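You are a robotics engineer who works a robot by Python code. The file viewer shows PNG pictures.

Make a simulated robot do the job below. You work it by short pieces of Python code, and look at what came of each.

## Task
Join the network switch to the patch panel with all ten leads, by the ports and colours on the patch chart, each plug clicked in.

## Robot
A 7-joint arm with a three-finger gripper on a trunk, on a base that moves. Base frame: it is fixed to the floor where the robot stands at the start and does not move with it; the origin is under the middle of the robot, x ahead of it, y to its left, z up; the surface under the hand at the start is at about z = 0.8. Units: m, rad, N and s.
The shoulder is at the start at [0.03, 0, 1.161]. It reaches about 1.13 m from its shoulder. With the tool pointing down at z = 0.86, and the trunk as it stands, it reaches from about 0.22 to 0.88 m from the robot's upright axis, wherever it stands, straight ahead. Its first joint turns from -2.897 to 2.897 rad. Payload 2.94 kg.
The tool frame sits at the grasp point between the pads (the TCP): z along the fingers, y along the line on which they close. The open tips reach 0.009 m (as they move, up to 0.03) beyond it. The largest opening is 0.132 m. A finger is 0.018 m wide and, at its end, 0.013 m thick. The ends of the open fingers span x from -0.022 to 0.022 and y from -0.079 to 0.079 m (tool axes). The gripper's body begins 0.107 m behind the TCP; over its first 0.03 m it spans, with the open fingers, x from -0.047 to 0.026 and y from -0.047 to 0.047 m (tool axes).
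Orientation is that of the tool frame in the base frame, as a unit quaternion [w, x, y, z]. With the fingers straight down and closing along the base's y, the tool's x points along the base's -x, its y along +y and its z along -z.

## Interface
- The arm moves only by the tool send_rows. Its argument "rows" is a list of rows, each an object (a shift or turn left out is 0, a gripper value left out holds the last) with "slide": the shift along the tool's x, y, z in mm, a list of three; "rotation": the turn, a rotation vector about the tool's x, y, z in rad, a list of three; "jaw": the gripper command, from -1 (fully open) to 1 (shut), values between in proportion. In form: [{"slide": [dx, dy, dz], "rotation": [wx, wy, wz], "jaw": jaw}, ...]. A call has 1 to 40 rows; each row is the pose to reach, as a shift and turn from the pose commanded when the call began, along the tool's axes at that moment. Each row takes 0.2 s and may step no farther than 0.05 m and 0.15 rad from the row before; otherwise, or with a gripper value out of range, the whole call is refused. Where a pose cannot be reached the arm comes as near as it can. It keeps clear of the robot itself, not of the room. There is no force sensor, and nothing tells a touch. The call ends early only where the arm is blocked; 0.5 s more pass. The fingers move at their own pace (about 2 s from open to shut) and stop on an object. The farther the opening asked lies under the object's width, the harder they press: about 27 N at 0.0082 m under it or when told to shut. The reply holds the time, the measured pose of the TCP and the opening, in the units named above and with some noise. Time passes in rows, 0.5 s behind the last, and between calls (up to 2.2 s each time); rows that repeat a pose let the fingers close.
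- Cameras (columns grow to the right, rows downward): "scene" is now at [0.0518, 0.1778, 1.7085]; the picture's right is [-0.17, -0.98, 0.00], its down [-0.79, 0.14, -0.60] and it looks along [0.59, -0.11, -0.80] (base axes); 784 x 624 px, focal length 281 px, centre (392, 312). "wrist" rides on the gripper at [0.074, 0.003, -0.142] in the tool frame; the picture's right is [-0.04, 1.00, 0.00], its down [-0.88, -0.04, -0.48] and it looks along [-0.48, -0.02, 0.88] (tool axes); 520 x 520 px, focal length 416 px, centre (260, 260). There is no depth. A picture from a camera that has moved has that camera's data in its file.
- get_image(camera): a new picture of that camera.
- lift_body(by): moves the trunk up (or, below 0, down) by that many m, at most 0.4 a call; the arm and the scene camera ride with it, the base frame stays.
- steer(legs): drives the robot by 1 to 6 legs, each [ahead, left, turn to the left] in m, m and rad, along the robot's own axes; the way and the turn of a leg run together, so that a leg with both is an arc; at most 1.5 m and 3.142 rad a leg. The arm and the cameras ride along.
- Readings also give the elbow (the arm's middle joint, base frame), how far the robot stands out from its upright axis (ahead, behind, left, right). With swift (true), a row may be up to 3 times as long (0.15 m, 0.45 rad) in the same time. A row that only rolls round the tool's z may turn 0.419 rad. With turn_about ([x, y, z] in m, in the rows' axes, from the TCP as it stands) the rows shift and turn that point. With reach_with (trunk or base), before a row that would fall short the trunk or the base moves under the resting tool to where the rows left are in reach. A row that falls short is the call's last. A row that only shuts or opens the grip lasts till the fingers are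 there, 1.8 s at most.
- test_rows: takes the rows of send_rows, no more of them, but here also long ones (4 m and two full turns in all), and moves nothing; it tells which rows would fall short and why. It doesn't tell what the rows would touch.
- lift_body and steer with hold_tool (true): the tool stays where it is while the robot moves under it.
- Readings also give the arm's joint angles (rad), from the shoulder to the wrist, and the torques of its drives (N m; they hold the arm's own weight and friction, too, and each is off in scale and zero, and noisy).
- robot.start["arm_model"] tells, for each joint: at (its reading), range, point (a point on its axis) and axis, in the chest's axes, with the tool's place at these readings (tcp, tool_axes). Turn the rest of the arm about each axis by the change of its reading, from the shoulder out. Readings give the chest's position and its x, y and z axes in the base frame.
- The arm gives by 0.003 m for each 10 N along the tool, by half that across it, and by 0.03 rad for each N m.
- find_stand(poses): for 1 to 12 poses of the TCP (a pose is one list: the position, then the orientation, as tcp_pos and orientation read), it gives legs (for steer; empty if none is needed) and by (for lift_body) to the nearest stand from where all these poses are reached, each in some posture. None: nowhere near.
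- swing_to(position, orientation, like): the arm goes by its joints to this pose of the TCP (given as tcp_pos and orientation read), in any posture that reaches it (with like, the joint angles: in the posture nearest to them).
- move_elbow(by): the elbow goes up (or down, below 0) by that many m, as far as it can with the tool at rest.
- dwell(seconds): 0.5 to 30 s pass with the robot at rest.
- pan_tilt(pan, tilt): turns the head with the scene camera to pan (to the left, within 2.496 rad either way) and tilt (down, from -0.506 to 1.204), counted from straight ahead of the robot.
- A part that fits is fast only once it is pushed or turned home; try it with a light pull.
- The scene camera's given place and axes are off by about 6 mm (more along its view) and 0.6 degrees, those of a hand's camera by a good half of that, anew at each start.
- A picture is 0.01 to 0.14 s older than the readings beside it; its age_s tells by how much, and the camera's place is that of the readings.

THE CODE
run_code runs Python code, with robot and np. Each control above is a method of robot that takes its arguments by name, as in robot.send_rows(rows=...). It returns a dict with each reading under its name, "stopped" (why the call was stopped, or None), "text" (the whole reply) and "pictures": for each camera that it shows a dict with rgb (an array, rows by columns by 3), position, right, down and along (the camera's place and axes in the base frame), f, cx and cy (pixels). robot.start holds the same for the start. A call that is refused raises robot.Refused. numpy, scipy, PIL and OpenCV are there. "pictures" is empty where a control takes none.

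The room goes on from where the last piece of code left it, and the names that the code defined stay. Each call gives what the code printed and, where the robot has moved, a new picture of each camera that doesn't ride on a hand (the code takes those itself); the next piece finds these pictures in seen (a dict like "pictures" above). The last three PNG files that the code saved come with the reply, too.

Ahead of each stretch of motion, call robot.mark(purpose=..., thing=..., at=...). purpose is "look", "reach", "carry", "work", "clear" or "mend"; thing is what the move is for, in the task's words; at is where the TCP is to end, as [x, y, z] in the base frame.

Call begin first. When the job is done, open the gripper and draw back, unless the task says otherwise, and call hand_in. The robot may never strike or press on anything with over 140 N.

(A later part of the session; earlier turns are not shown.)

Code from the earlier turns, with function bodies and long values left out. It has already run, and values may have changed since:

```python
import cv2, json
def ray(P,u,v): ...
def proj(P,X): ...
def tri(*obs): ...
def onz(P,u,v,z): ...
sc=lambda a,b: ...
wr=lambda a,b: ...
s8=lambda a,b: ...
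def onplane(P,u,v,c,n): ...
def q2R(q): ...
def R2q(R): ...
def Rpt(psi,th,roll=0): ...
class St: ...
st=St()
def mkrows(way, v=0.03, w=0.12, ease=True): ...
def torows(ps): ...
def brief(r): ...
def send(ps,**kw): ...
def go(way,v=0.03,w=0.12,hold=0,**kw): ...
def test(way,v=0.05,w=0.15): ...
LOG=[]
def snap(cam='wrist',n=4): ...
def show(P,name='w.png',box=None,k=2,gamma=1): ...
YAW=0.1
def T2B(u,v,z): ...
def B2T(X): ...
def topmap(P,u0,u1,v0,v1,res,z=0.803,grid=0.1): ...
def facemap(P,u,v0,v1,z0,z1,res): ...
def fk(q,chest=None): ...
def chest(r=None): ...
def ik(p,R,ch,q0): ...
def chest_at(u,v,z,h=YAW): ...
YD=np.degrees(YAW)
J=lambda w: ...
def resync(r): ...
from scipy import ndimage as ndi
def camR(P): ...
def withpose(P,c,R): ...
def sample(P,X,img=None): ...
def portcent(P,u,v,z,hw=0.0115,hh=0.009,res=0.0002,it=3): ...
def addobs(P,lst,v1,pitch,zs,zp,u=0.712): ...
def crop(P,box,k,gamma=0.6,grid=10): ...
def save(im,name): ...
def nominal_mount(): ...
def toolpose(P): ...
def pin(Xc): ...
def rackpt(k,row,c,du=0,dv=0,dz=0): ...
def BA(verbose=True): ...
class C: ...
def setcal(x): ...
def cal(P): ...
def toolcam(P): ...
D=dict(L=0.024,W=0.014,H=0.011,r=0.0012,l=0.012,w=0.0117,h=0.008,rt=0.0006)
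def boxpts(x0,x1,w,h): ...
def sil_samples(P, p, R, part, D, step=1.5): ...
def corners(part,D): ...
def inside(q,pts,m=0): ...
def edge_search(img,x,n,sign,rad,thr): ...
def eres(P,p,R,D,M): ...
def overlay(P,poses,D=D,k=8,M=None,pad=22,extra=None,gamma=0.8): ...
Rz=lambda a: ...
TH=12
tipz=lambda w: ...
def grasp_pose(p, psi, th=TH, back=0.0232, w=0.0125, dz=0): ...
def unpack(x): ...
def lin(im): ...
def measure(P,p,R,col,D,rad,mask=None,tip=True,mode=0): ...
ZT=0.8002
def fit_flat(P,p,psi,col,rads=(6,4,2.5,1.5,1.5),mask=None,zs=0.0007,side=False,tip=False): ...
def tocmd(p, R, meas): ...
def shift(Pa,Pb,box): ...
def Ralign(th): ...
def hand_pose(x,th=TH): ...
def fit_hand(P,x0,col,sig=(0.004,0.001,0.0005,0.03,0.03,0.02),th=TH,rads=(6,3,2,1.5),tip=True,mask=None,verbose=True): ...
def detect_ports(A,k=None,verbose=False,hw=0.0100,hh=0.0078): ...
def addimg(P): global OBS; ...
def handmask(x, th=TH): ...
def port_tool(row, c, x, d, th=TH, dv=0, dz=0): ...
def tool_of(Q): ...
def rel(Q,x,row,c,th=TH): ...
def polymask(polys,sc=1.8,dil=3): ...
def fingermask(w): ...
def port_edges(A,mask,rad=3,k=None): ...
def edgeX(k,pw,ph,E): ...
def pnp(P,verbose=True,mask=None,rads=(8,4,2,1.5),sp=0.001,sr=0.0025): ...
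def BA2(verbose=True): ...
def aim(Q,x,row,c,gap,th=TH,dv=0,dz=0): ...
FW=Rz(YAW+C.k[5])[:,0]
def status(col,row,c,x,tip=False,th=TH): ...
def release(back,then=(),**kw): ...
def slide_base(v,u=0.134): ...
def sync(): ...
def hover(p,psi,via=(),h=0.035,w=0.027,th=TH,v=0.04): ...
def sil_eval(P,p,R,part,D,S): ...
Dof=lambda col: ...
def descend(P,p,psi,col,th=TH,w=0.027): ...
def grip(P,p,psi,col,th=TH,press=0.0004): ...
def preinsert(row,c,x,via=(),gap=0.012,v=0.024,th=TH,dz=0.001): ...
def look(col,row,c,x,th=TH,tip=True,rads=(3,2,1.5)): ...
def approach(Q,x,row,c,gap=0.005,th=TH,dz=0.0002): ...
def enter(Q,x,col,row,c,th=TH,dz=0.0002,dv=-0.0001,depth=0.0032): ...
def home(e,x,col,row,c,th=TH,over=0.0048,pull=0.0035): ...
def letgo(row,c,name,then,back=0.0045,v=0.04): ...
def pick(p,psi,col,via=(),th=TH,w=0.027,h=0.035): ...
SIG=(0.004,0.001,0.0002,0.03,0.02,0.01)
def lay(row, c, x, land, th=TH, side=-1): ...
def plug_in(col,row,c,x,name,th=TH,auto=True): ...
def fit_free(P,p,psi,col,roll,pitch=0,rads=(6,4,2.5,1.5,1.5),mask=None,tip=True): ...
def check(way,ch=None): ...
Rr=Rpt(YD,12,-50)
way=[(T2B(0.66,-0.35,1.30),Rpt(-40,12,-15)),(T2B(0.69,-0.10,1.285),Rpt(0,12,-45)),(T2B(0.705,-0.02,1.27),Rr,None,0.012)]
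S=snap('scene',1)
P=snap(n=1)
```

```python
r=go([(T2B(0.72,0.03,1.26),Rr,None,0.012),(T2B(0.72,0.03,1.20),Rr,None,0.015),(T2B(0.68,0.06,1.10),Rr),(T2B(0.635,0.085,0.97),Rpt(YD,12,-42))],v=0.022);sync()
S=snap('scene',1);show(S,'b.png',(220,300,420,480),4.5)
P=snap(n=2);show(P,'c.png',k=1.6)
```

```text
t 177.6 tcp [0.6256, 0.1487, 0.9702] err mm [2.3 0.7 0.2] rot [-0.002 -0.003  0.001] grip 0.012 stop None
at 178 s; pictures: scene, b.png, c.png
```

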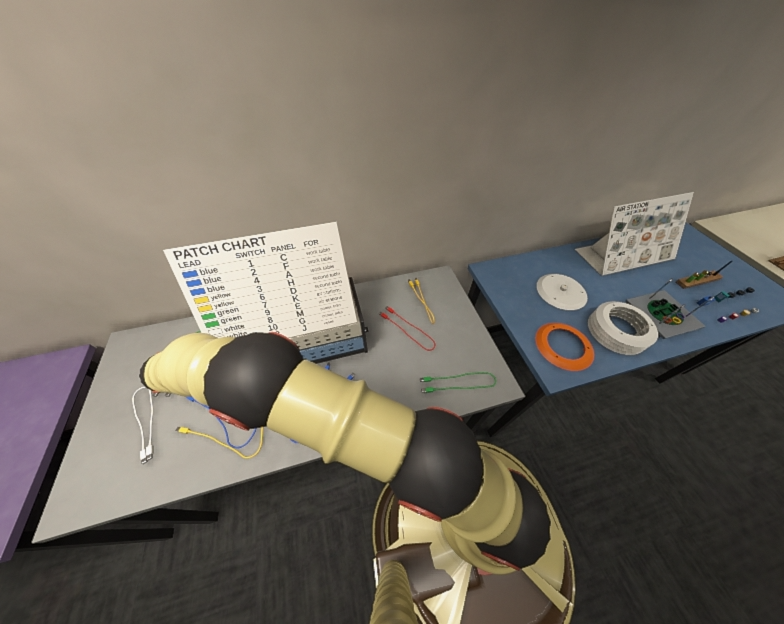

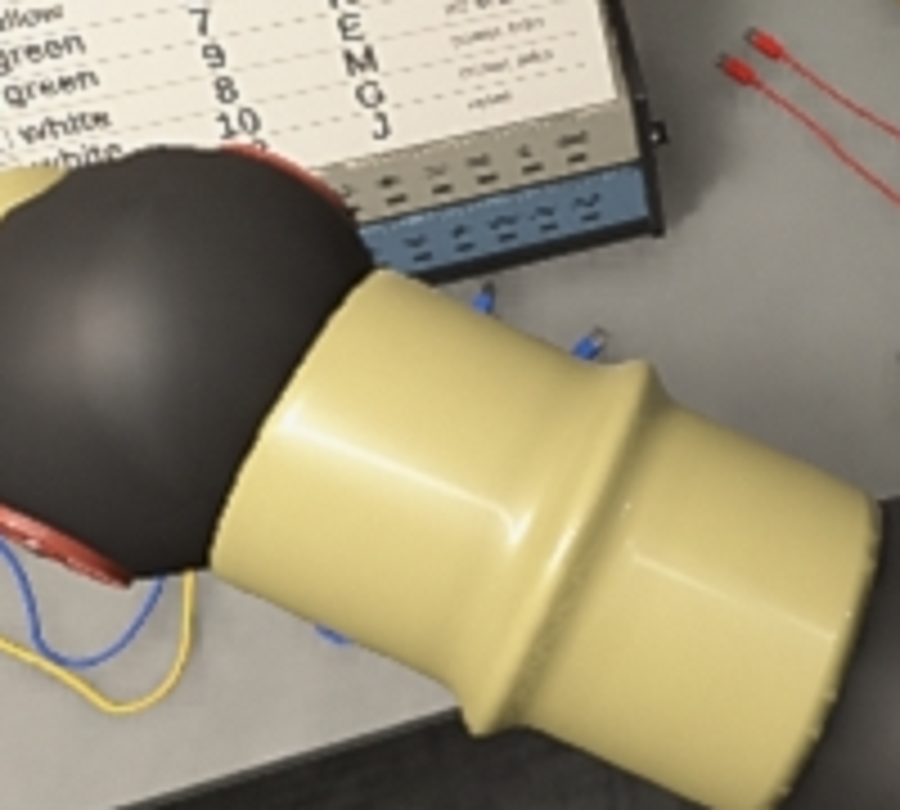

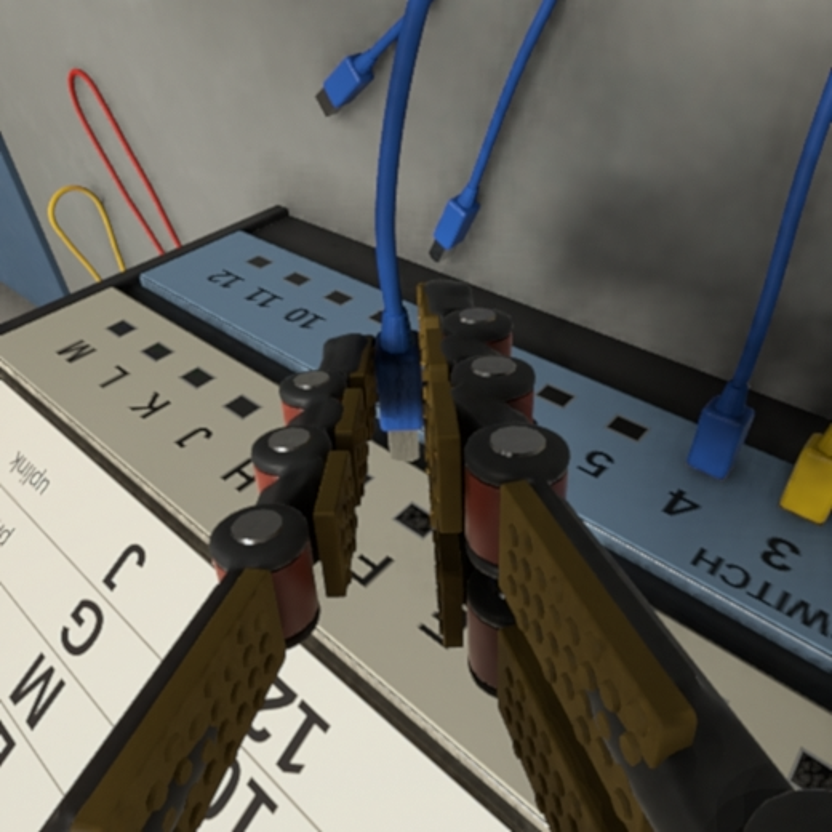

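```python
P=snap(n=6);A=cal(P);X=onz(A,445/1.6,240/1.6,0.81);ims=[]
for ro in(-40,0,40,90):
    pa,aa,im=fit_free(A,X,-20+YD,'blue',ro,rads=(4,3,2,1.5,1.5));ims.append(im)
X=onz(A,333/1.6,100/1.6,0.81);pc,ac,im=fit_free(A,X,-50+YD,'blue',0)
save(cv2.resize(np.hstack(ims),None,fx=0.6,fy=0.6),'a.png');save(topmap(A,0.52,0.75,-0.2,0.2,0.0004,grid=0.05),'b.png')
```

```text
free fit T [ 0.6918 -0.033   0.8086] psiT,pitch,roll [-28.3  -0.5 -32.6] rms 0.53 n 74
free fit T [ 0.6929 -0.0336  0.8072] psiT,pitch,roll [-27.6   0.7 -13.8] rms 0.35 n 78
free fit T [ 0.6902 -0.034   0.8087] psiT,pitch,roll [-28.3   1.   62.8] rms 0.46 n 76
free fit T [ 0.6913 -0.0328  0.8075] psiT,pitch,roll [-28.2   1.6  91.5] rms 0.23 n 84
free fit T [ 0.6323 -0.1061  0.8068] psiT,pitch,roll [-55.4   3.5 -10. ] rms 0.46 n 68
at 178 s; pictures: a.png, b.png
```

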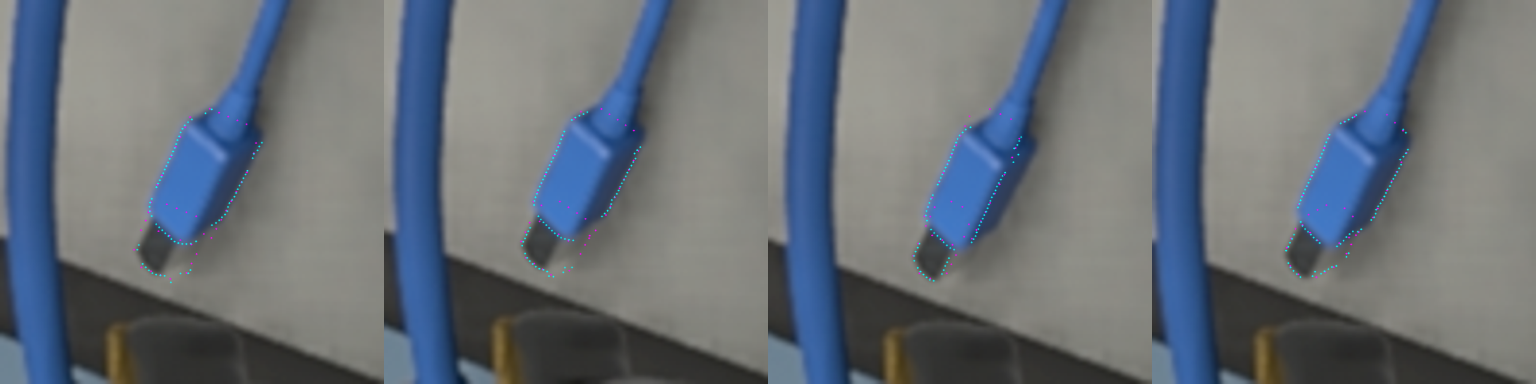

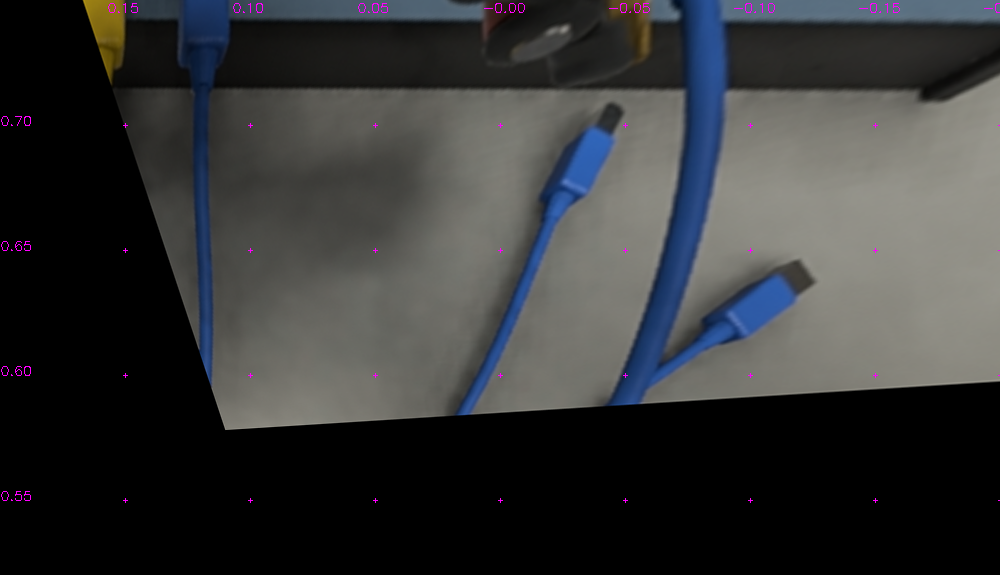

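```python
def lowest(R,w):
    z=tipz(w);pts=np.array([[x,y,z] for x in(-0.022,0.022) for y in(w/2,w/2+0.013)]+[[x,-y,z] for x in(-0.009,0.009) for y in(w/2,w/2+0.013)]+[[x,w/2+0.022,z-0.022] for x in(-0.024,0.024)]+[[x,-w/2-0.022,z-0.022] for x in(-0.011,0.011)])
    return (pts@R.T)[:,2].min()
Rr=Rpt(YD,12,-55);print(lowest(Rr,0.012),lowest(Rr,0.024))
pt=T2B(0.605,0.073,ZT-lowest(Rr,0.024)+0.001)
r=go([(pt+[0,0,0.04],Rr),(pt,Rr,None,0.012)],v=0.022)
P=snap(n=2);show(P,'a.png',k=1.4);print(r['joint torques'])
r=send([(pt,Rr,J(0.024))]*4)
r=go([(pt-Rr[:,2]*0.02+[0,0,0.004],Rr,J(0.027),0.008),(T2B(0.595,0.075,0.89),Rpt(YD,12,-20)),(T2B(0.59,0.055,0.89),Rpt(YD,12))],v=0.02,w=0.14);sync()
P=snap();show(P,'b.png',k=1.8)
```

```text
-0.03371237888420957 -0.039285565310963895
t 179.5 tcp [0.5937, 0.1323, 0.8386] err mm [-1.  -0.7 -1.9] rot [-0.002 -0.004  0.003] grip 0.012 stop None
[-0.27, -34.07, -20.58, -9.27, -0.87, 1.91, 0.01]
t 181.4 tcp [0.5933, 0.1325, 0.8389] err mm [-1.4 -0.5 -1.6] rot [-0.002 -0.004  0.003] grip 0.024 stop None
t 183.9 tcp [0.5809, 0.1131, 0.8893] err mm [-0.7 -0.5 -0.7] rot [ 0.002 -0.005 -0.003] grip 0.027 stop None
at 184 s; pictures: scene, a.png, b.png
```

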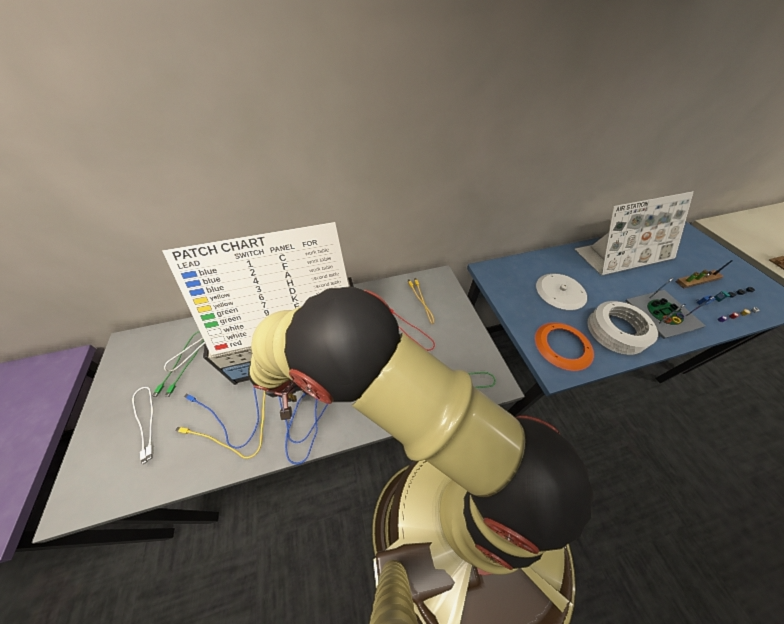

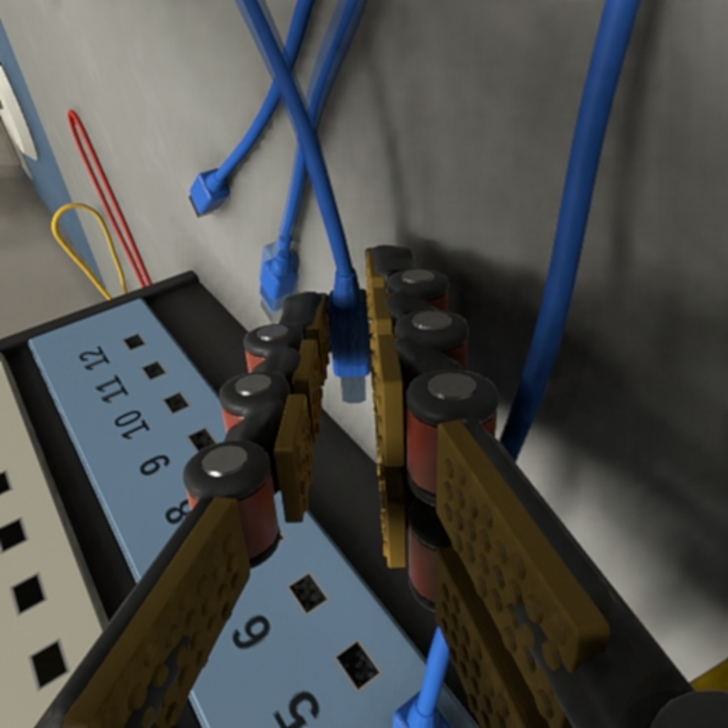

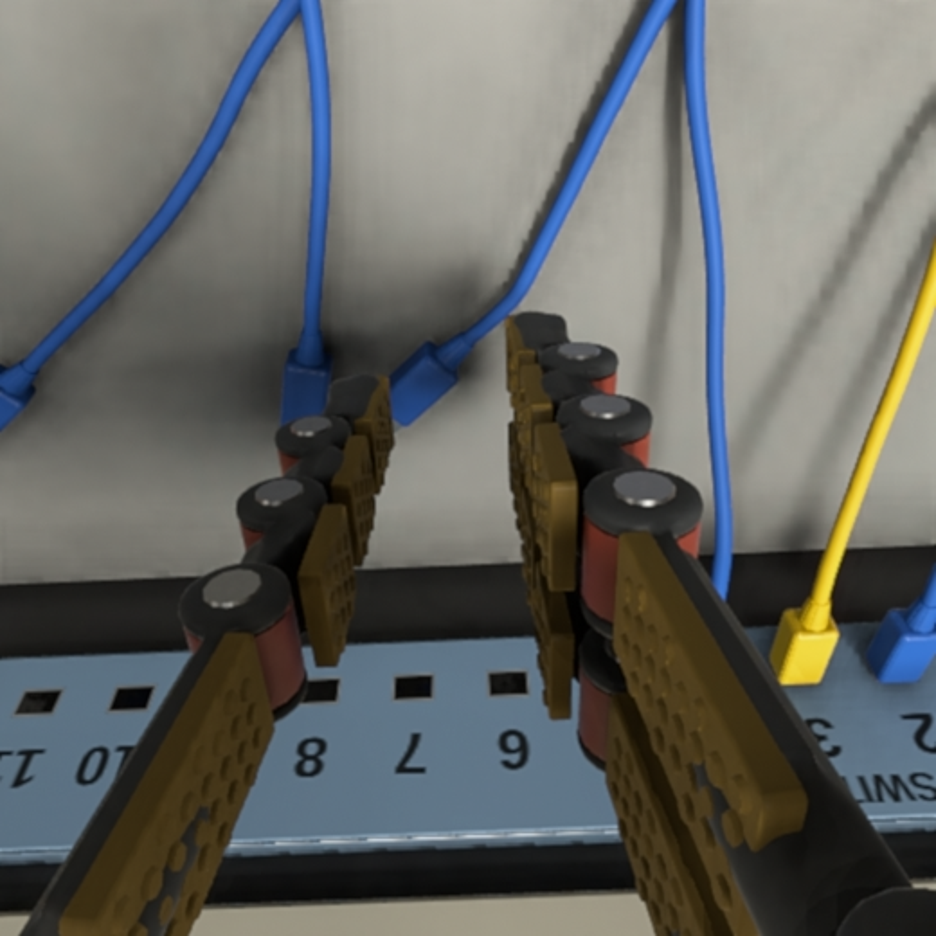

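```python
A=cal(P);m=fingermask(0.027);m=ndi.binary_erosion(m,iterations=5);ims=[]
X=onz(A,397/1.8,408/1.8,0.81)
for ro in(0,90): pa,aa,im=fit_free(A,X,-48+YD,'blue',ro,rads=(5,3,2,1.5,1.5),mask=m,tip=False);ims.append(im)
X=onz(A,303/1.8,432/1.8,0.8115)
for ro in(0,90): pb,ab,im=fit_free(A,X,0+YD,'blue',ro,rads=(5,3,2,1.5,1.5),mask=m,tip=False);ims.append(im)
save(cv2.resize(np.hstack(ims),None,fx=0.6,fy=0.6),'a.png');save(topmap(A,0.52,0.72,-0.15,0.2,0.0004,z=0.806,grid=0.05),'b.png')
```

```text
free fit T [0.6331 0.0326 0.8062] psiT,pitch,roll [-47.   -0.4   0.4] rms 0.17 n 71
free fit T [0.6314 0.0332 0.8082] psiT,pitch,roll [-46.8   0.2  76.9] rms 0.29 n 70
Traceback (most recent call last):
  File "code72", line 6, in <module>
    for ro in(0,90): pb,ab,im=fit_free(A,X,0+YD,'blue',ro,rads=(5,3,2,1.5,1.5),mask=m,tip=False);ims.append(im)
                              ~~~~~~~~^^^^^^^^^^^^^^^^^^^^^^^^^^^^^^^^^^^^^^^^^^^^^^^^^^^^^^^^^^
  File "code63", line 11, in fit_free
    s=least_squares(lambda x:np.r_[eres(P,*pose(x),d,M),np.full(16,x[2]/0.0004*0.3),np.full(4,x[4]/0.1*0.3)],x,loss='soft_l1',f_scale=0.3,x_scale=[1e-3]*3+[0.05]*3);x=s.x
  File "code63", line 11, in <lambda>
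    s=least_squares(lambda x:np.r_[eres(P,*pose(x),d,M),np.full(16,x[2]/0.0004*0.3),np.full(4,x[4]/0.1*0.3)],x,loss='soft_l1',f_scale=0.3,x_scale=[1e-3]*3+[0.05]*3);x=s.x
                                   ~~~~^^^^^^^^^^^^^^^^
  File "code21", line 57, in eres
    return np.concatenate(r)
           ~~~~~~~~~~~~~~^^^
ValueError: need at least one array to concatenate
at 184 s; pictures: none, as the robot has not moved
```

```python
X=onz(A,397/1.8,408/1.8,0.81);pa,aa,im=fit_free(A,X,-48+YD,'blue',0,rads=(5,3,2,1.5,1.5),mask=m,tip=False)
save(topmap(A,0.52,0.72,-0.12,0.18,0.0003,z=0.806,grid=0.05),'b.png')
S=snap('scene',4);show(S,'a.png',(260,380,350,480),8)
```

```text
free fit T [0.6331 0.0326 0.8062] psiT,pitch,roll [-47.   -0.4   0.4] rms 0.17 n 71
at 184 s; pictures: b.png, a.png
```

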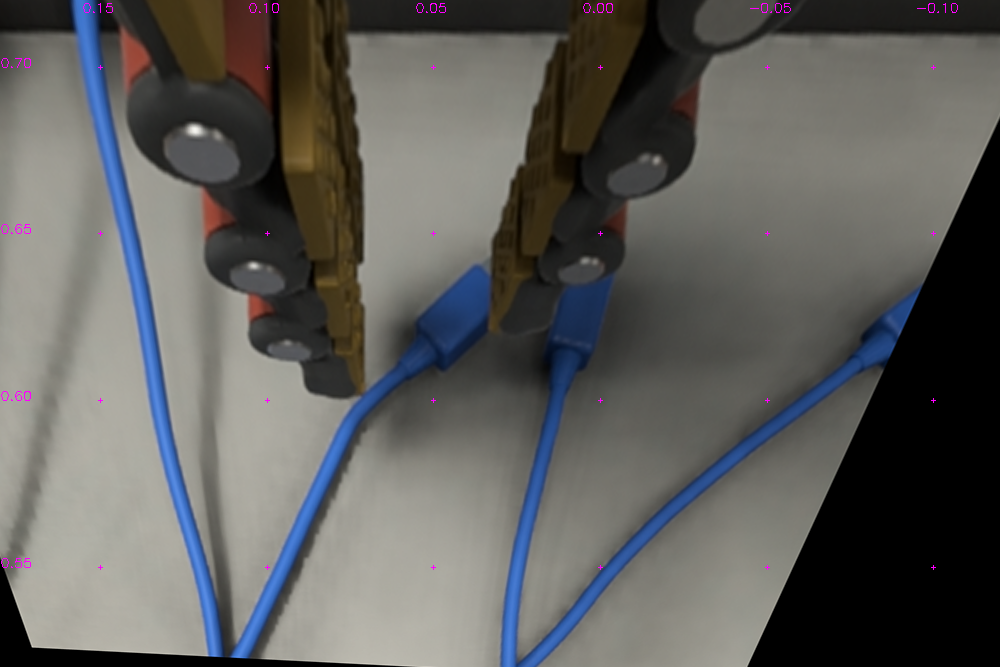

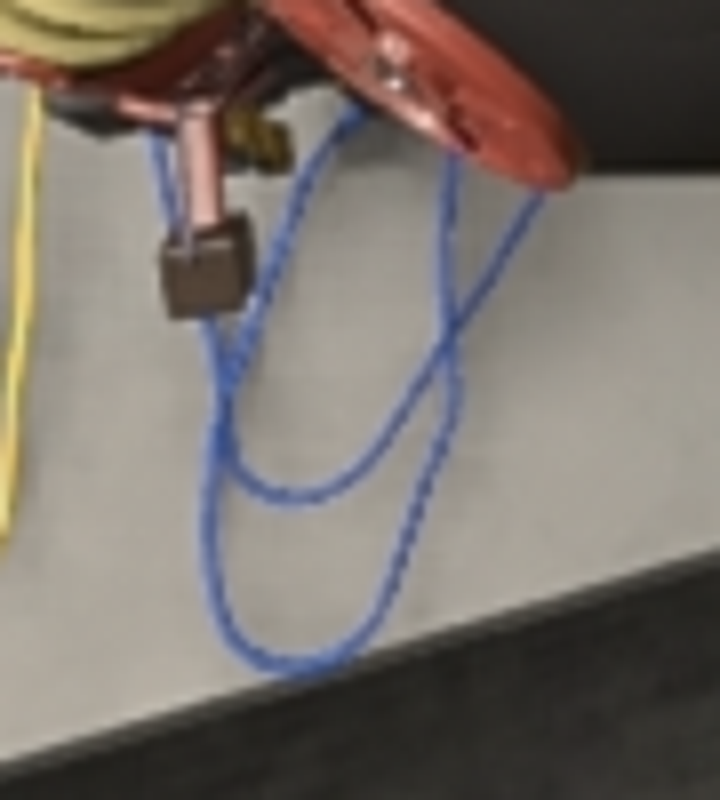

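```python
def hover(p,psi,via=(),h=0.035,w=0.027,th=TH,v=0.04):
    g,Rg=grasp_pose(p,psi,th);way=list(via)
    if via or st.p[2]>g[2]+h+0.04: way+=[(g+[0,0,h+0.03],Rg,J(w))]
    way+=[(g+[0,0,h],Rg,J(w),0.018)]
    ps=mkrows(way,v,0.14)
    t=robot.test_rows(rows=torows(ps[::max(1,-(-len(ps)//39))]+[ps[-1]]))['text']
    if 'every row is in reach' not in t: print(t);return None
    r=send(ps);sync();return snap()
P,bp,bpsi,im=pick(pa,aa[0],'blue',w=0.025);save(im,'a.png')
_=fit_free(cal(P),bp,bpsi,'blue',0,rads=(2,1.5))
```

```text
t 185.5 tcp [0.6052, 0.1148, 0.8663] err mm [ 0.3  0.  -0.6] rot [-0.004  0.012 -0.004] grip 0.0253 stop None
flat fit T [0.6323 0.0328 0.806 ] psiT -47.0 rms 0.21 n 148
free fit T [0.6322 0.0329 0.806 ] psiT,pitch,roll [-47.1   1.9  -0.3] rms 0.17 n 147
at 185 s; pictures: scene, a.png
```

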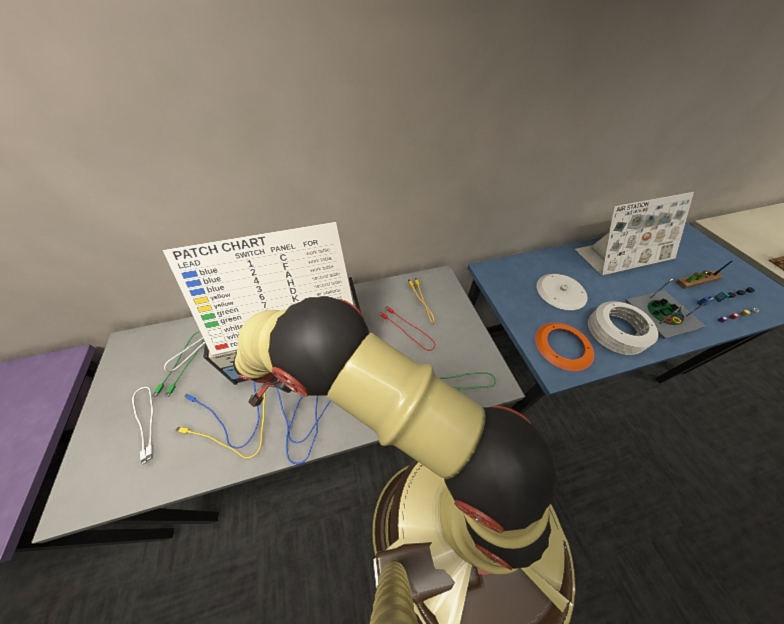

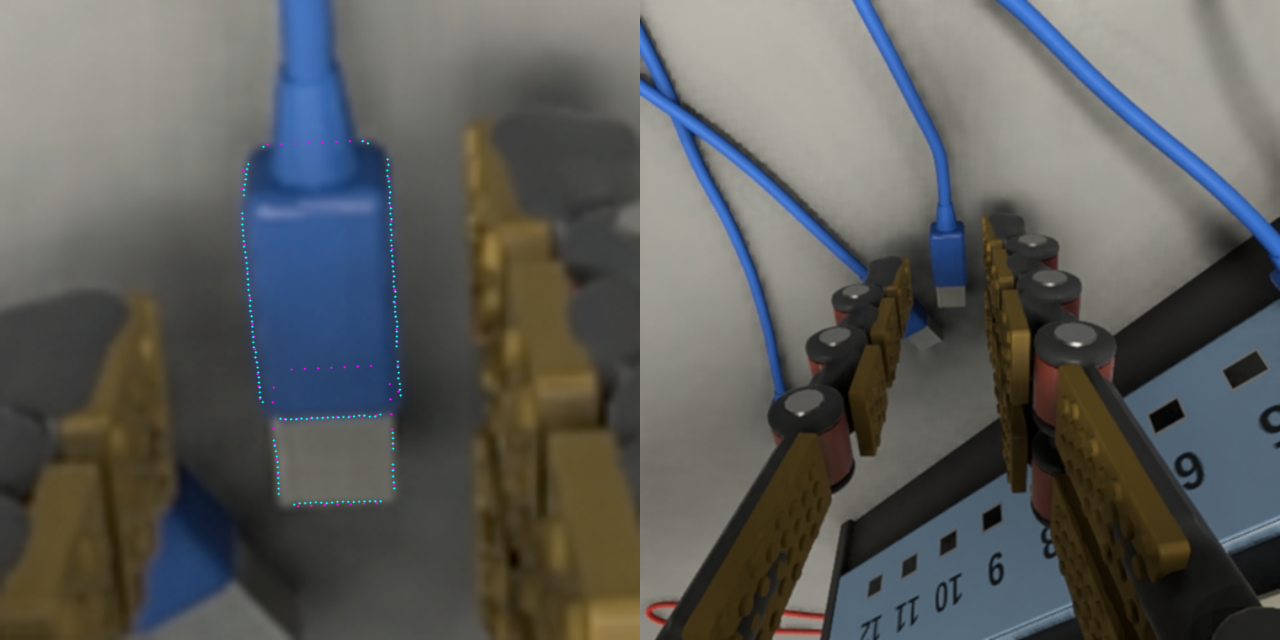

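```python
P,bp,bpsi,im2=descend(P,bp,bpsi,'blue',w=0.025)
P,xh,im=grip(P,bp,bpsi,'blue')
robot.mark(purpose='carry',thing='blue lead',at=port_tool(0,1,xh,0.02)[0].tolist())
p,R=port_tool(0,1,xh,D['l']+0.022)
r=go([(st.p+[0,0,0.025],None,None,0.012),(T2B(0.615,0.07,0.94),Rpt(-28,12)),(T2B(0.63,0.17,0.965),Rpt(-5,12)),(p+[0,0,0.065],R,None,0.02)],v=0.026);sync()
ok,Q,xc=plug_in('blue',0,1,xh,'blue lead into switch port 1')
```

```text
t 186.7 tcp [0.604, 0.1132, 0.8334] err mm [-0.6 -0.9 -1.3] rot [ 0.003 -0.004  0.003] grip 0.0253 stop None
flat fit T [0.6318 0.033  0.8059] psiT -47.2 rms 0.48 n 159
to go (fwd,left,up) mm [-0.9  0.6 -2. ] t6 0.17 -0.09
t 188.3 tcp [0.6037, 0.1149, 0.8319] err mm [-0.6 -0.3 -0.6] rot [-0.    -0.005  0.007] grip 0.0143 stop None
h by readings -26.03 contact -26.53 t6 0.01 t4 -8.87 -9.44
hand fit mm [ 29.94  -0.13 -26.51] yaw,pitch,roll deg [-0.4  0.1  0. ] rms 0.34 n 117
t 191.5 tcp [0.6183, 0.2901, 0.9492] err mm [-3.8 -0.5 -1.1] rot [ 0.    -0.004  0.01 ] grip 0.0143 stop None
pnp [(0, 5), (0, 6), (1, 1), (1, 3), (1, 4)] n 107 / 109 corr [ 0.8  0.5 -0.2  0.4 -0.9 -0.6] rms 0.26
hand fit mm [ 29.93  -0.05 -26.51] yaw,pitch,roll deg [-0.7  0.4 -0. ] rms 0.19 n 101
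tip rel. port (in,left,up) mm [-24.64   1.5   64.39] yaw,pitch,roll [ 0.3  0.  -0. ]
t 193.1 tcp [0.642, 0.2907, 0.886] err mm [4.  0.1 0.9] rot [ 0.002 -0.001 -0.003] grip 0.0143 stop None
pnp [(0, 1), (0, 5), (1, 1), (1, 2), (1, 3)] n 65 / 66 corr [-0.4  0.   0.   2.2 -1.4 -0.5] rms 0.33
hand fit mm [ 30.09  -0.24 -26.51] yaw,pitch,roll deg [-0.8  0.6  0.1] rms 0.29 n 112
tip rel. port (in,left,up) mm [-3.27 -0.5   0.7 ] yaw,pitch,roll [-0.3  0.1  0.4]
t 194.2 tcp [0.6461, 0.2914, 0.8852] err mm [ 1.7 -0.2  0.6] rot [ 0.003  0.001 -0.007] grip 0.0143 stop None
hand fit mm [ 30.77  -0.64 -26.47] yaw,pitch,roll deg [-1.8  0.4  0.1] rms 0.45 n 76
tip rel. port (in,left,up) mm [ 1.89 -0.14 -0.12] yaw,pitch,roll [-1.4  0.2  0.4]
   torques [0.99, -33.15, -25.8, -14.45, -0.87, -0.76, 0.13] push N ~ 1.3
t 195.5 tcp [0.6553, 0.2923, 0.8855] err mm [-2.4 -0.6  0.9] rot [ 0.004  0.009 -0.005] grip 0.0143 stop None
hand fit mm [ 30.73  -0.72 -26.47] yaw,pitch,roll deg [-1.9  0.4  0.1] rms 0.51 n 75
tip rel. port (in,left,up) mm [10.89 -0.15  0.1 ] yaw,pitch,roll [-1.4  0.6  0.3]
   torques [7.12, -32.63, -25.82, -15.86, -1.91, -2.47, 0.19] push N ~ 7.2
t 196.3 tcp [0.655, 0.2922, 0.8852] err mm [5.5 0.1 0.6] rot [ 0.004  0.001 -0.005] grip 0.0143 stop None
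hand fit mm [ 30.7   -0.68 -26.48] yaw,pitch,roll deg [-1.9  0.4  0.1] rms 0.5 n 75
tip rel. port (in,left,up) mm [10.82 -0.2   0.15] yaw,pitch,roll [-1.4  0.2  0.4]
   torques [-1.89, -32.8, -23.92, -12.43, 0.26, -0.19, 0.1] push N ~ -0.7
CHECK
at 196 s; pictures: scene, a.png
```

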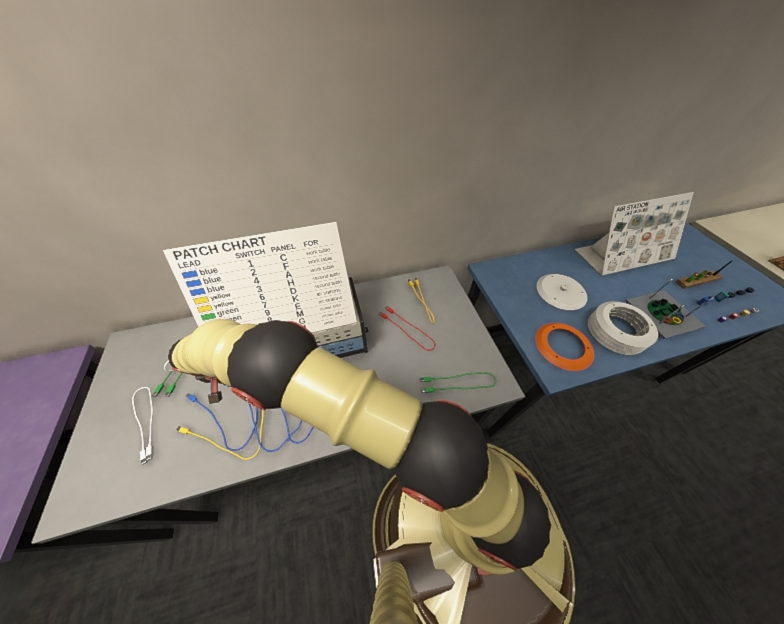

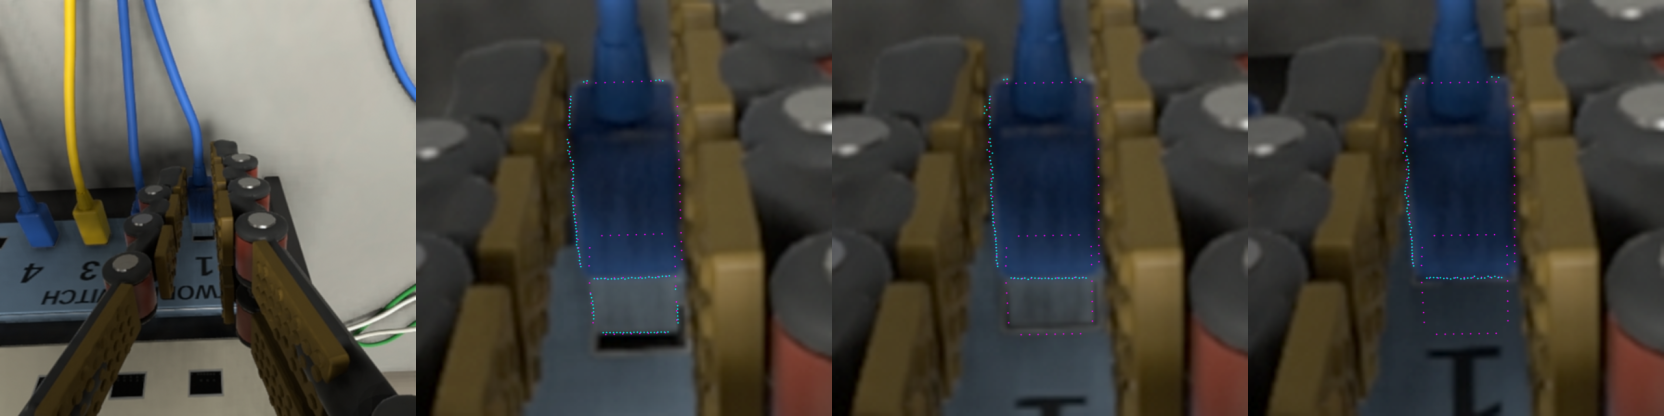

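```python
def force(r,r0):
    q=np.array(r['joint angles']);ch=chest(r);p0,R0,_=fk(q,ch);tip=lambda p,R:p+R@np.array([-0.023,0,0.03])
    Jm=np.array([(tip(*fk(q+1e-4*np.eye(7)[i],ch)[:2])-tip(p0,R0))/1e-4 for i in range(7)])
    dt=np.array(r['joint torques'])-np.array(r0['joint torques']);w=1/np.array([0.8,1.0,1.0,0.7,0.15,0.2,0.1])
    F_=np.linalg.lstsq(np.vstack([Jm*w[:,None],np.eye(3)*0.1]),np.r_[dt*w,0,0,0],rcond=None)[0];return Rz(YAW).T@F_
def status(col,row,c,x,tip=False,th=TH):
    P=snap();Q,o=pnp(P,verbose=False)
    xa,ia=fit_hand(P,x,col,mask=handmask(x,th),sig=SIG,rads=(3,2,1.5),tip=tip,th=th,verbose=False);e,ang=rel(Q,xa,row,c,th)
    P['F']=force(P['r'],C.r0);P['e_fix']=Rz(YAW).T@(tool_of(Q)[0]+tool_of(Q)[1]@hand_pose(x,th)[0]-rackpt(C.k,row,c))+[D['l'],0,0]
    print('   in+up',round((e[0]+e[2])*1e3,2),'unslipped',(P['e_fix']*1e3).round(2),'s',round(xa[0]*1e3,2),'force N',P['F'].round(1))
    return P,Q,xa,e,ia
C.r0=LOG[-4]['r'];print(C.r0['t'],[force(p['r'],C.r0).round(1) for p in LOG[-3:]])
xb=np.array([0.03009,-0.00024,-0.02651,*np.radians([-0.8,0.6,0.1])])
r=go([(st.p+FW*0.0125,None)],v=0.004);Pa,Q,xa,e,ia=status('blue',0,1,xb)
r=go([(st.p-FW*0.0155,None)],v=0.005);Pb,Q,xa,e,ia=status('blue',0,1,xb)
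old=[p for p in LOG if p['cam']=='wrist' and p['r']['t'] in(66.4,110.3,140.8,196.3)]
save(np.hstack([crop(p,(228,255,278,315),7,0.55,0) for p in old+[Pb]]),'a.png')
```

```text
193.1 [array([2.8, 0.3, 0.6]), array([12.6,  1.5, -4.5]), array([-3. ,  1.2,  0.4])]
t 197.4 tcp [0.6557, 0.2923, 0.8858] err mm [-6.2 -1.   1.2] rot [-0.005  0.016  0.   ] grip 0.0143 stop None
tip rel. port (in,left,up) mm [11.11 -0.27 -0.  ] yaw,pitch,roll [-1.2  1.1 -0.1]
   in+up 11.1 unslipped [10.38  0.48  0.21] s 30.82 force N [22.3  0.1 -4.4]
t 198.6 tcp [0.6548, 0.2921, 0.885] err mm [8.3 0.3 0.4] rot [ 0.003 -0.009 -0.003] grip 0.0143 stop None
tip rel. port (in,left,up) mm [10.98 -0.2   0.2 ] yaw,pitch,roll [-1.  -0.3  0.3]
   in+up 11.18 unslipped [10.36  0.39  0.12] s 30.71 force N [-11.   -0.7   2.7]
at 199 s; pictures: scene, a.png
```

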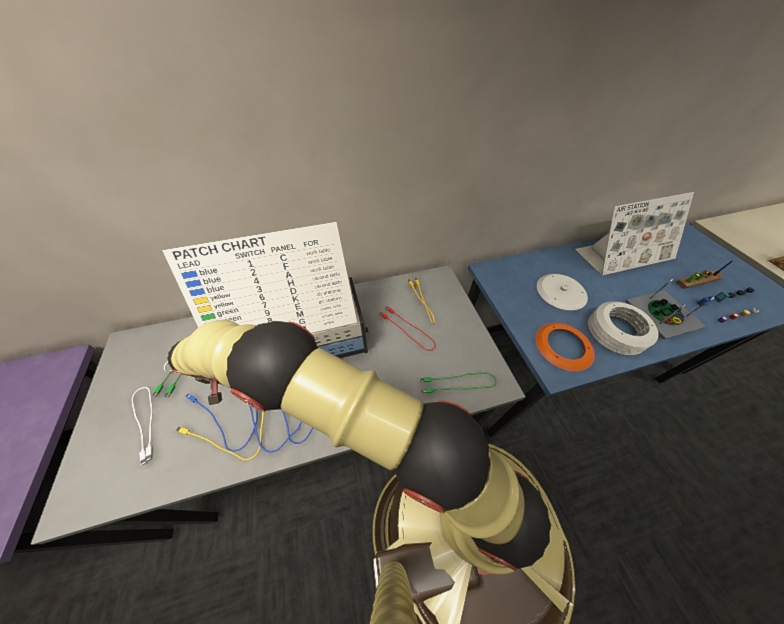

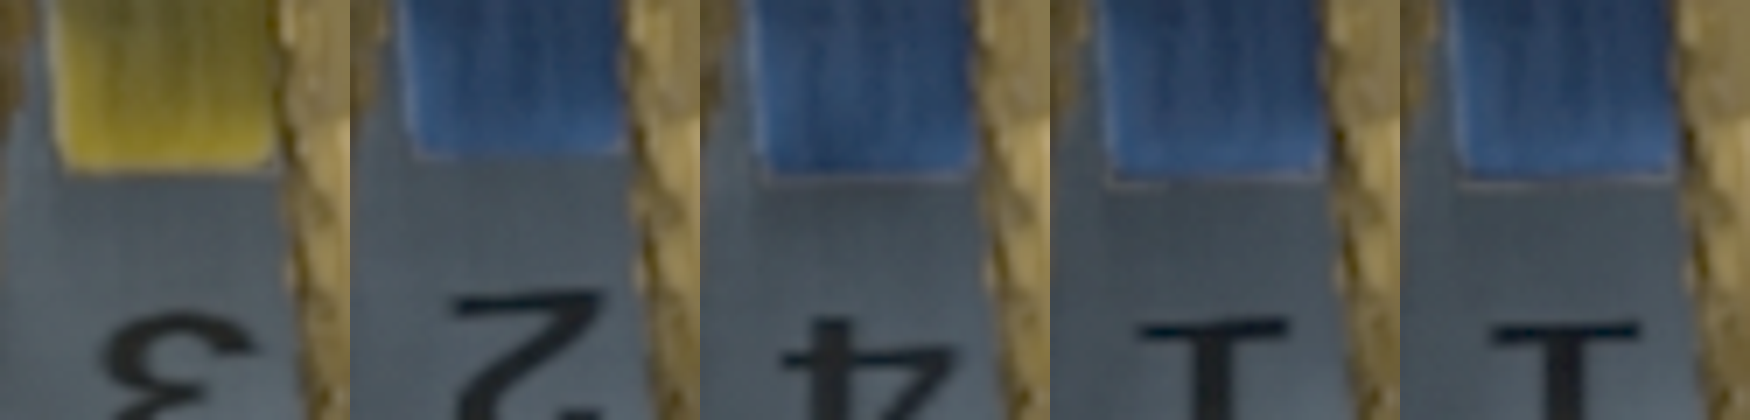

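```python
def home(e,x,col,row,c,th=TH,over=0.005,pull=0.0048):
    r=go([(st.p+FW*(0.0113-e[0]+over-0.0008),None)],v=0.003)
    P1,Q,xa,e1,ia=status(col,row,c,x,th=th)
    if e1[0]+e1[2]<0.0104 or P1['F'][0]<5: print('NOT HOME');return False,np.hstack([ia,ia])
    r=go([(st.p-FW*(over+pull),None)],v=0.004)
    P2,Q,xa,e2,ib=status(col,row,c,x,th=th);C.pull=P2['F'][0]
    ok=abs(e2[0]+e2[2]-e1[0]-e1[2])<0.0004 and P2['F'][0]<-4;print('HELD' if ok else 'CHECK');return ok,np.hstack([ia,ib])
def plug_in(col,row,c,x,name,th=TH,auto=True):
    P,Q,xa,e,ia=look(col,row,c,x,th)
    approach(Q,xa,row,c,th=th,dz=0.0003)
    P,Q,xb,e,ib=look(col,row,c,x,th);C.r0=P['r'];C.xb=xb
    robot.mark(purpose='work',thing=name,at=port_tool(row,c,xb,0,th)[0].tolist())
    ims=[cv2.resize(P['rgb'],(640,640)),ib]
    if not auto or np.abs(xa[:3]-xb[:3]).max()>0.0008 or np.abs(e[1:]).max()>0.004: 
        print('STOP before entering');save(np.hstack(ims),'a.png');return False,Q,xb
    P,Q,xc,e,ic=enter(Q,xb,col,row,c,th,dz=0.0003 if e[2]>0.0003 else 0.0,depth=0.0036)
    ok=False;ims.append(ic)
    if P['e_fix'][0]>0.0012 and e[0]>0.0014:
        ok,im=home(e,xb,col,row,c,th);ims.append(im[:,-640:])
    save(cv2.resize(np.hstack(ims),None,fx=0.65,fy=0.65,interpolation=cv2.INTER_AREA),'a.png');return ok,Q,xc
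r=letgo(0,1,'blue lead in switch port 1',[(T2B(0.635,0.21,0.96),None,J(0.027)),(T2B(0.59,0.08,0.975),Rpt(-12,12))],back=0.0045)
P=snap();show(P,'a.png',k=1.6);A=cal(P);save(topmap(A,0.50,0.72,-0.16,0.24,0.0004,z=0.806,grid=0.05),'b.png')
```

```text
t 200.1 tcp [0.6528, 0.2936, 0.8853] err mm [1.8 1.4 0.7] rot [ 0.     0.003 -0.003] grip 0.02 stop None
t 202.8 tcp [0.5806, 0.137, 0.9741] err mm [ 1.5 -1.5 -0.9] rot [-0.    -0.004 -0.004] grip 0.0267 stop None
at 203 s; pictures: scene, a.png, b.png
```

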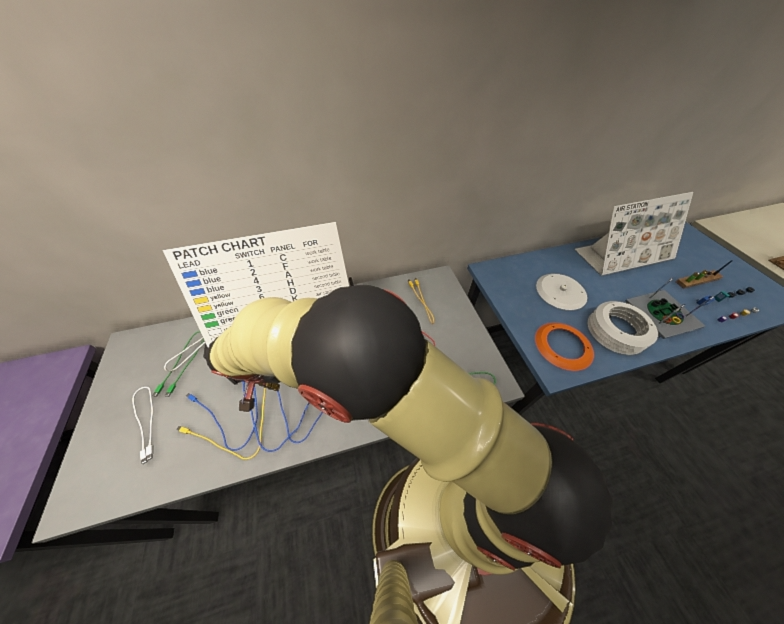

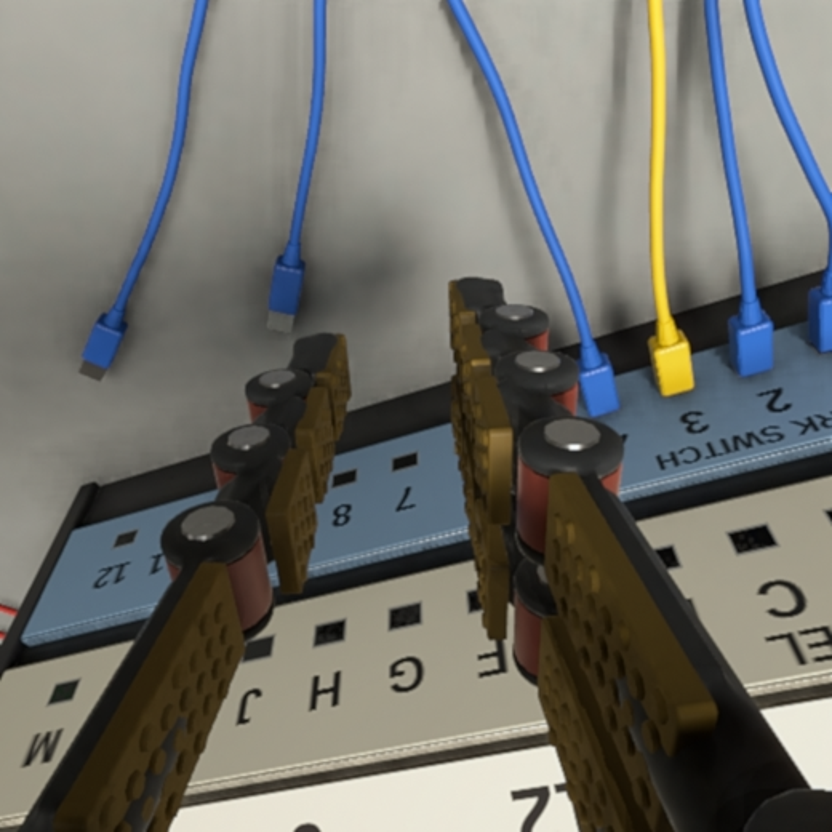

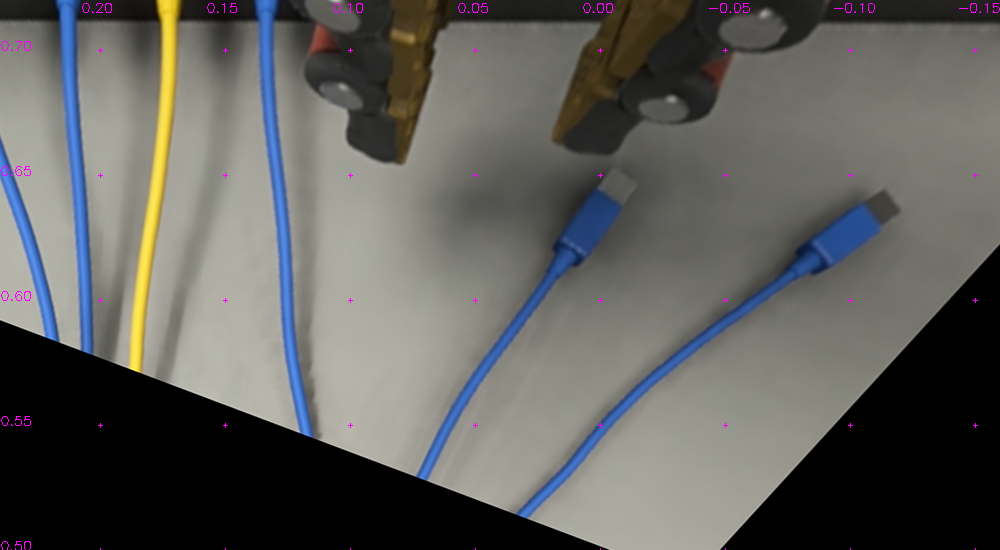

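```python
bp,bpsi,im=fit_flat(A,T2B(0.638,-0.002,0.806),-33+YD,'blue',rads=(6,3,2,1.5),zs=0.0003,tip=True)
cp,cpsi,im=fit_flat(A,T2B(0.632,-0.106,0.806),-55+YD,'blue',rads=(6,3,2,1.5),zs=0.0003,tip=True)
def get(p,psi,col,via=(),th=TH,w=0.027):
    P,p,psi,im0=pick(p,psi,col,via,th=th,w=w)
    pf,af,imf=fit_free(cal(P),p,psi,col,0,rads=(2,1.5))
    if abs(af[1])>4 or abs(af[2])>7:
        print('not flat');save(np.hstack([im0,imf]),'a.png');C.last=(P,pf,af);return None
    P,p,psi,im2=descend(P,p,psi,col,th=th,w=w)
    P,x,im=grip(P,p,psi,col,th=th)
    save(cv2.resize(np.hstack([im0,im]),None,fx=0.65,fy=0.65,interpolation=cv2.INTER_AREA),'b.png');return x
xh=get(bp,bpsi,'blue')
if xh is not None:
    robot.mark(purpose='carry',thing='blue lead',at=port_tool(1,3,xh,0.02)[0].tolist())
    p,R=port_tool(1,3,xh,D['l']+0.022)
    r=go([(st.p+[0,0,0.025],None,None,0.012),(T2B(0.62,0.04,0.94),Rpt(-18,12)),(T2B(0.635,0.12,1.0),Rpt(0,12)),(p+[0,0,0.03],R,None,0.016)],v=0.026);sync()
    ok,Q,xc=plug_in('blue',1,3,xh,'blue lead into panel port C',auto=False)
```

```text
flat fit T [ 0.6391 -0.0021  0.806 ] psiT -36.1 rms 0.18 n 90
flat fit T [ 0.632  -0.1057  0.806 ] psiT -53.6 rms 0.29 n 81
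t 205.0 tcp [0.6093, 0.0778, 0.8671] err mm [-1.9  1.4  0.2] rot [-0.     0.006  0.004] grip 0.0267 stop None
flat fit T [ 0.6393 -0.0025  0.806 ] psiT -36.1 rms 0.21 n 145
free fit T [ 0.6393 -0.0024  0.8061] psiT,pitch,roll [-36.1   1.2   0.8] rms 0.17 n 144
t 206.1 tcp [0.6119, 0.0752, 0.8349] err mm [0.6 0.7 0.5] rot [-0.001 -0.001  0.004] grip 0.0267 stop None
flat fit T [ 0.6397 -0.0027  0.806 ] psiT -36.3 rms 0.3 n 164
to go (fwd,left,up) mm [-0.1  0.1 -3.2] t6 -0.01 -0.03
t 207.7 tcp [0.6129, 0.0772, 0.8328] err mm [1.6 2.6 1.8] rot [ 0.003  0.001 -0.002] grip 0.0141 stop None
h by readings -25.91 contact -26.53 t6 0.31 t4 -8.01 -9.24
hand fit mm [ 28.25  -0.14 -26.52] yaw,pitch,roll deg [-0.6  0.1  0. ] rms 0.31 n 116
t 210.9 tcp [0.63, 0.2289, 1.0016] err mm [0.1 1.9 1.3] rot [ 0.002 -0.007 -0.004] grip 0.0141 stop None
pnp [(0, 5), (0, 6), (0, 7), (0, 8), (1, 1), (1, 5), (1, 6), (1, 7)] n 213 / 213 corr [ 0.7  0.3 -0.4  1.4  1.1 -0.8] rms 0.24
hand fit mm [ 28.06  -0.04 -26.52] yaw,pitch,roll deg [-0.7  0.2  0. ] rms 0.23 n 112
tip rel. port (in,left,up) mm [-21.49   2.27  31.57] yaw,pitch,roll [-0.3 -0.3  0.2]
t 212.5 tcp [0.6496, 0.2264, 0.9702] err mm [ 2.8 -1.6 -0.3] rot [-0.004  0.005  0.004] grip 0.0141 stop None
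pnp [(0, 5), (0, 6), (0, 7), (0, 8), (1, 1), (1, 3), (1, 5), (1, 6), (1, 7)] n 187 / 187 corr [ 0.6  0.8 -0.1  1.5  1.2 -0.5] rms 0.24
hand fit mm [ 28.3   -0.2  -26.52] yaw,pitch,roll deg [-1.1  0.5  0. ] rms 0.28 n 107
tip rel. port (in,left,up) mm [-3.25 -0.92 -0.91] yaw,pitch,roll [-0.2  0.7 -0.2]
STOP before entering
at 212 s; pictures: scene, b.png, a.png
```

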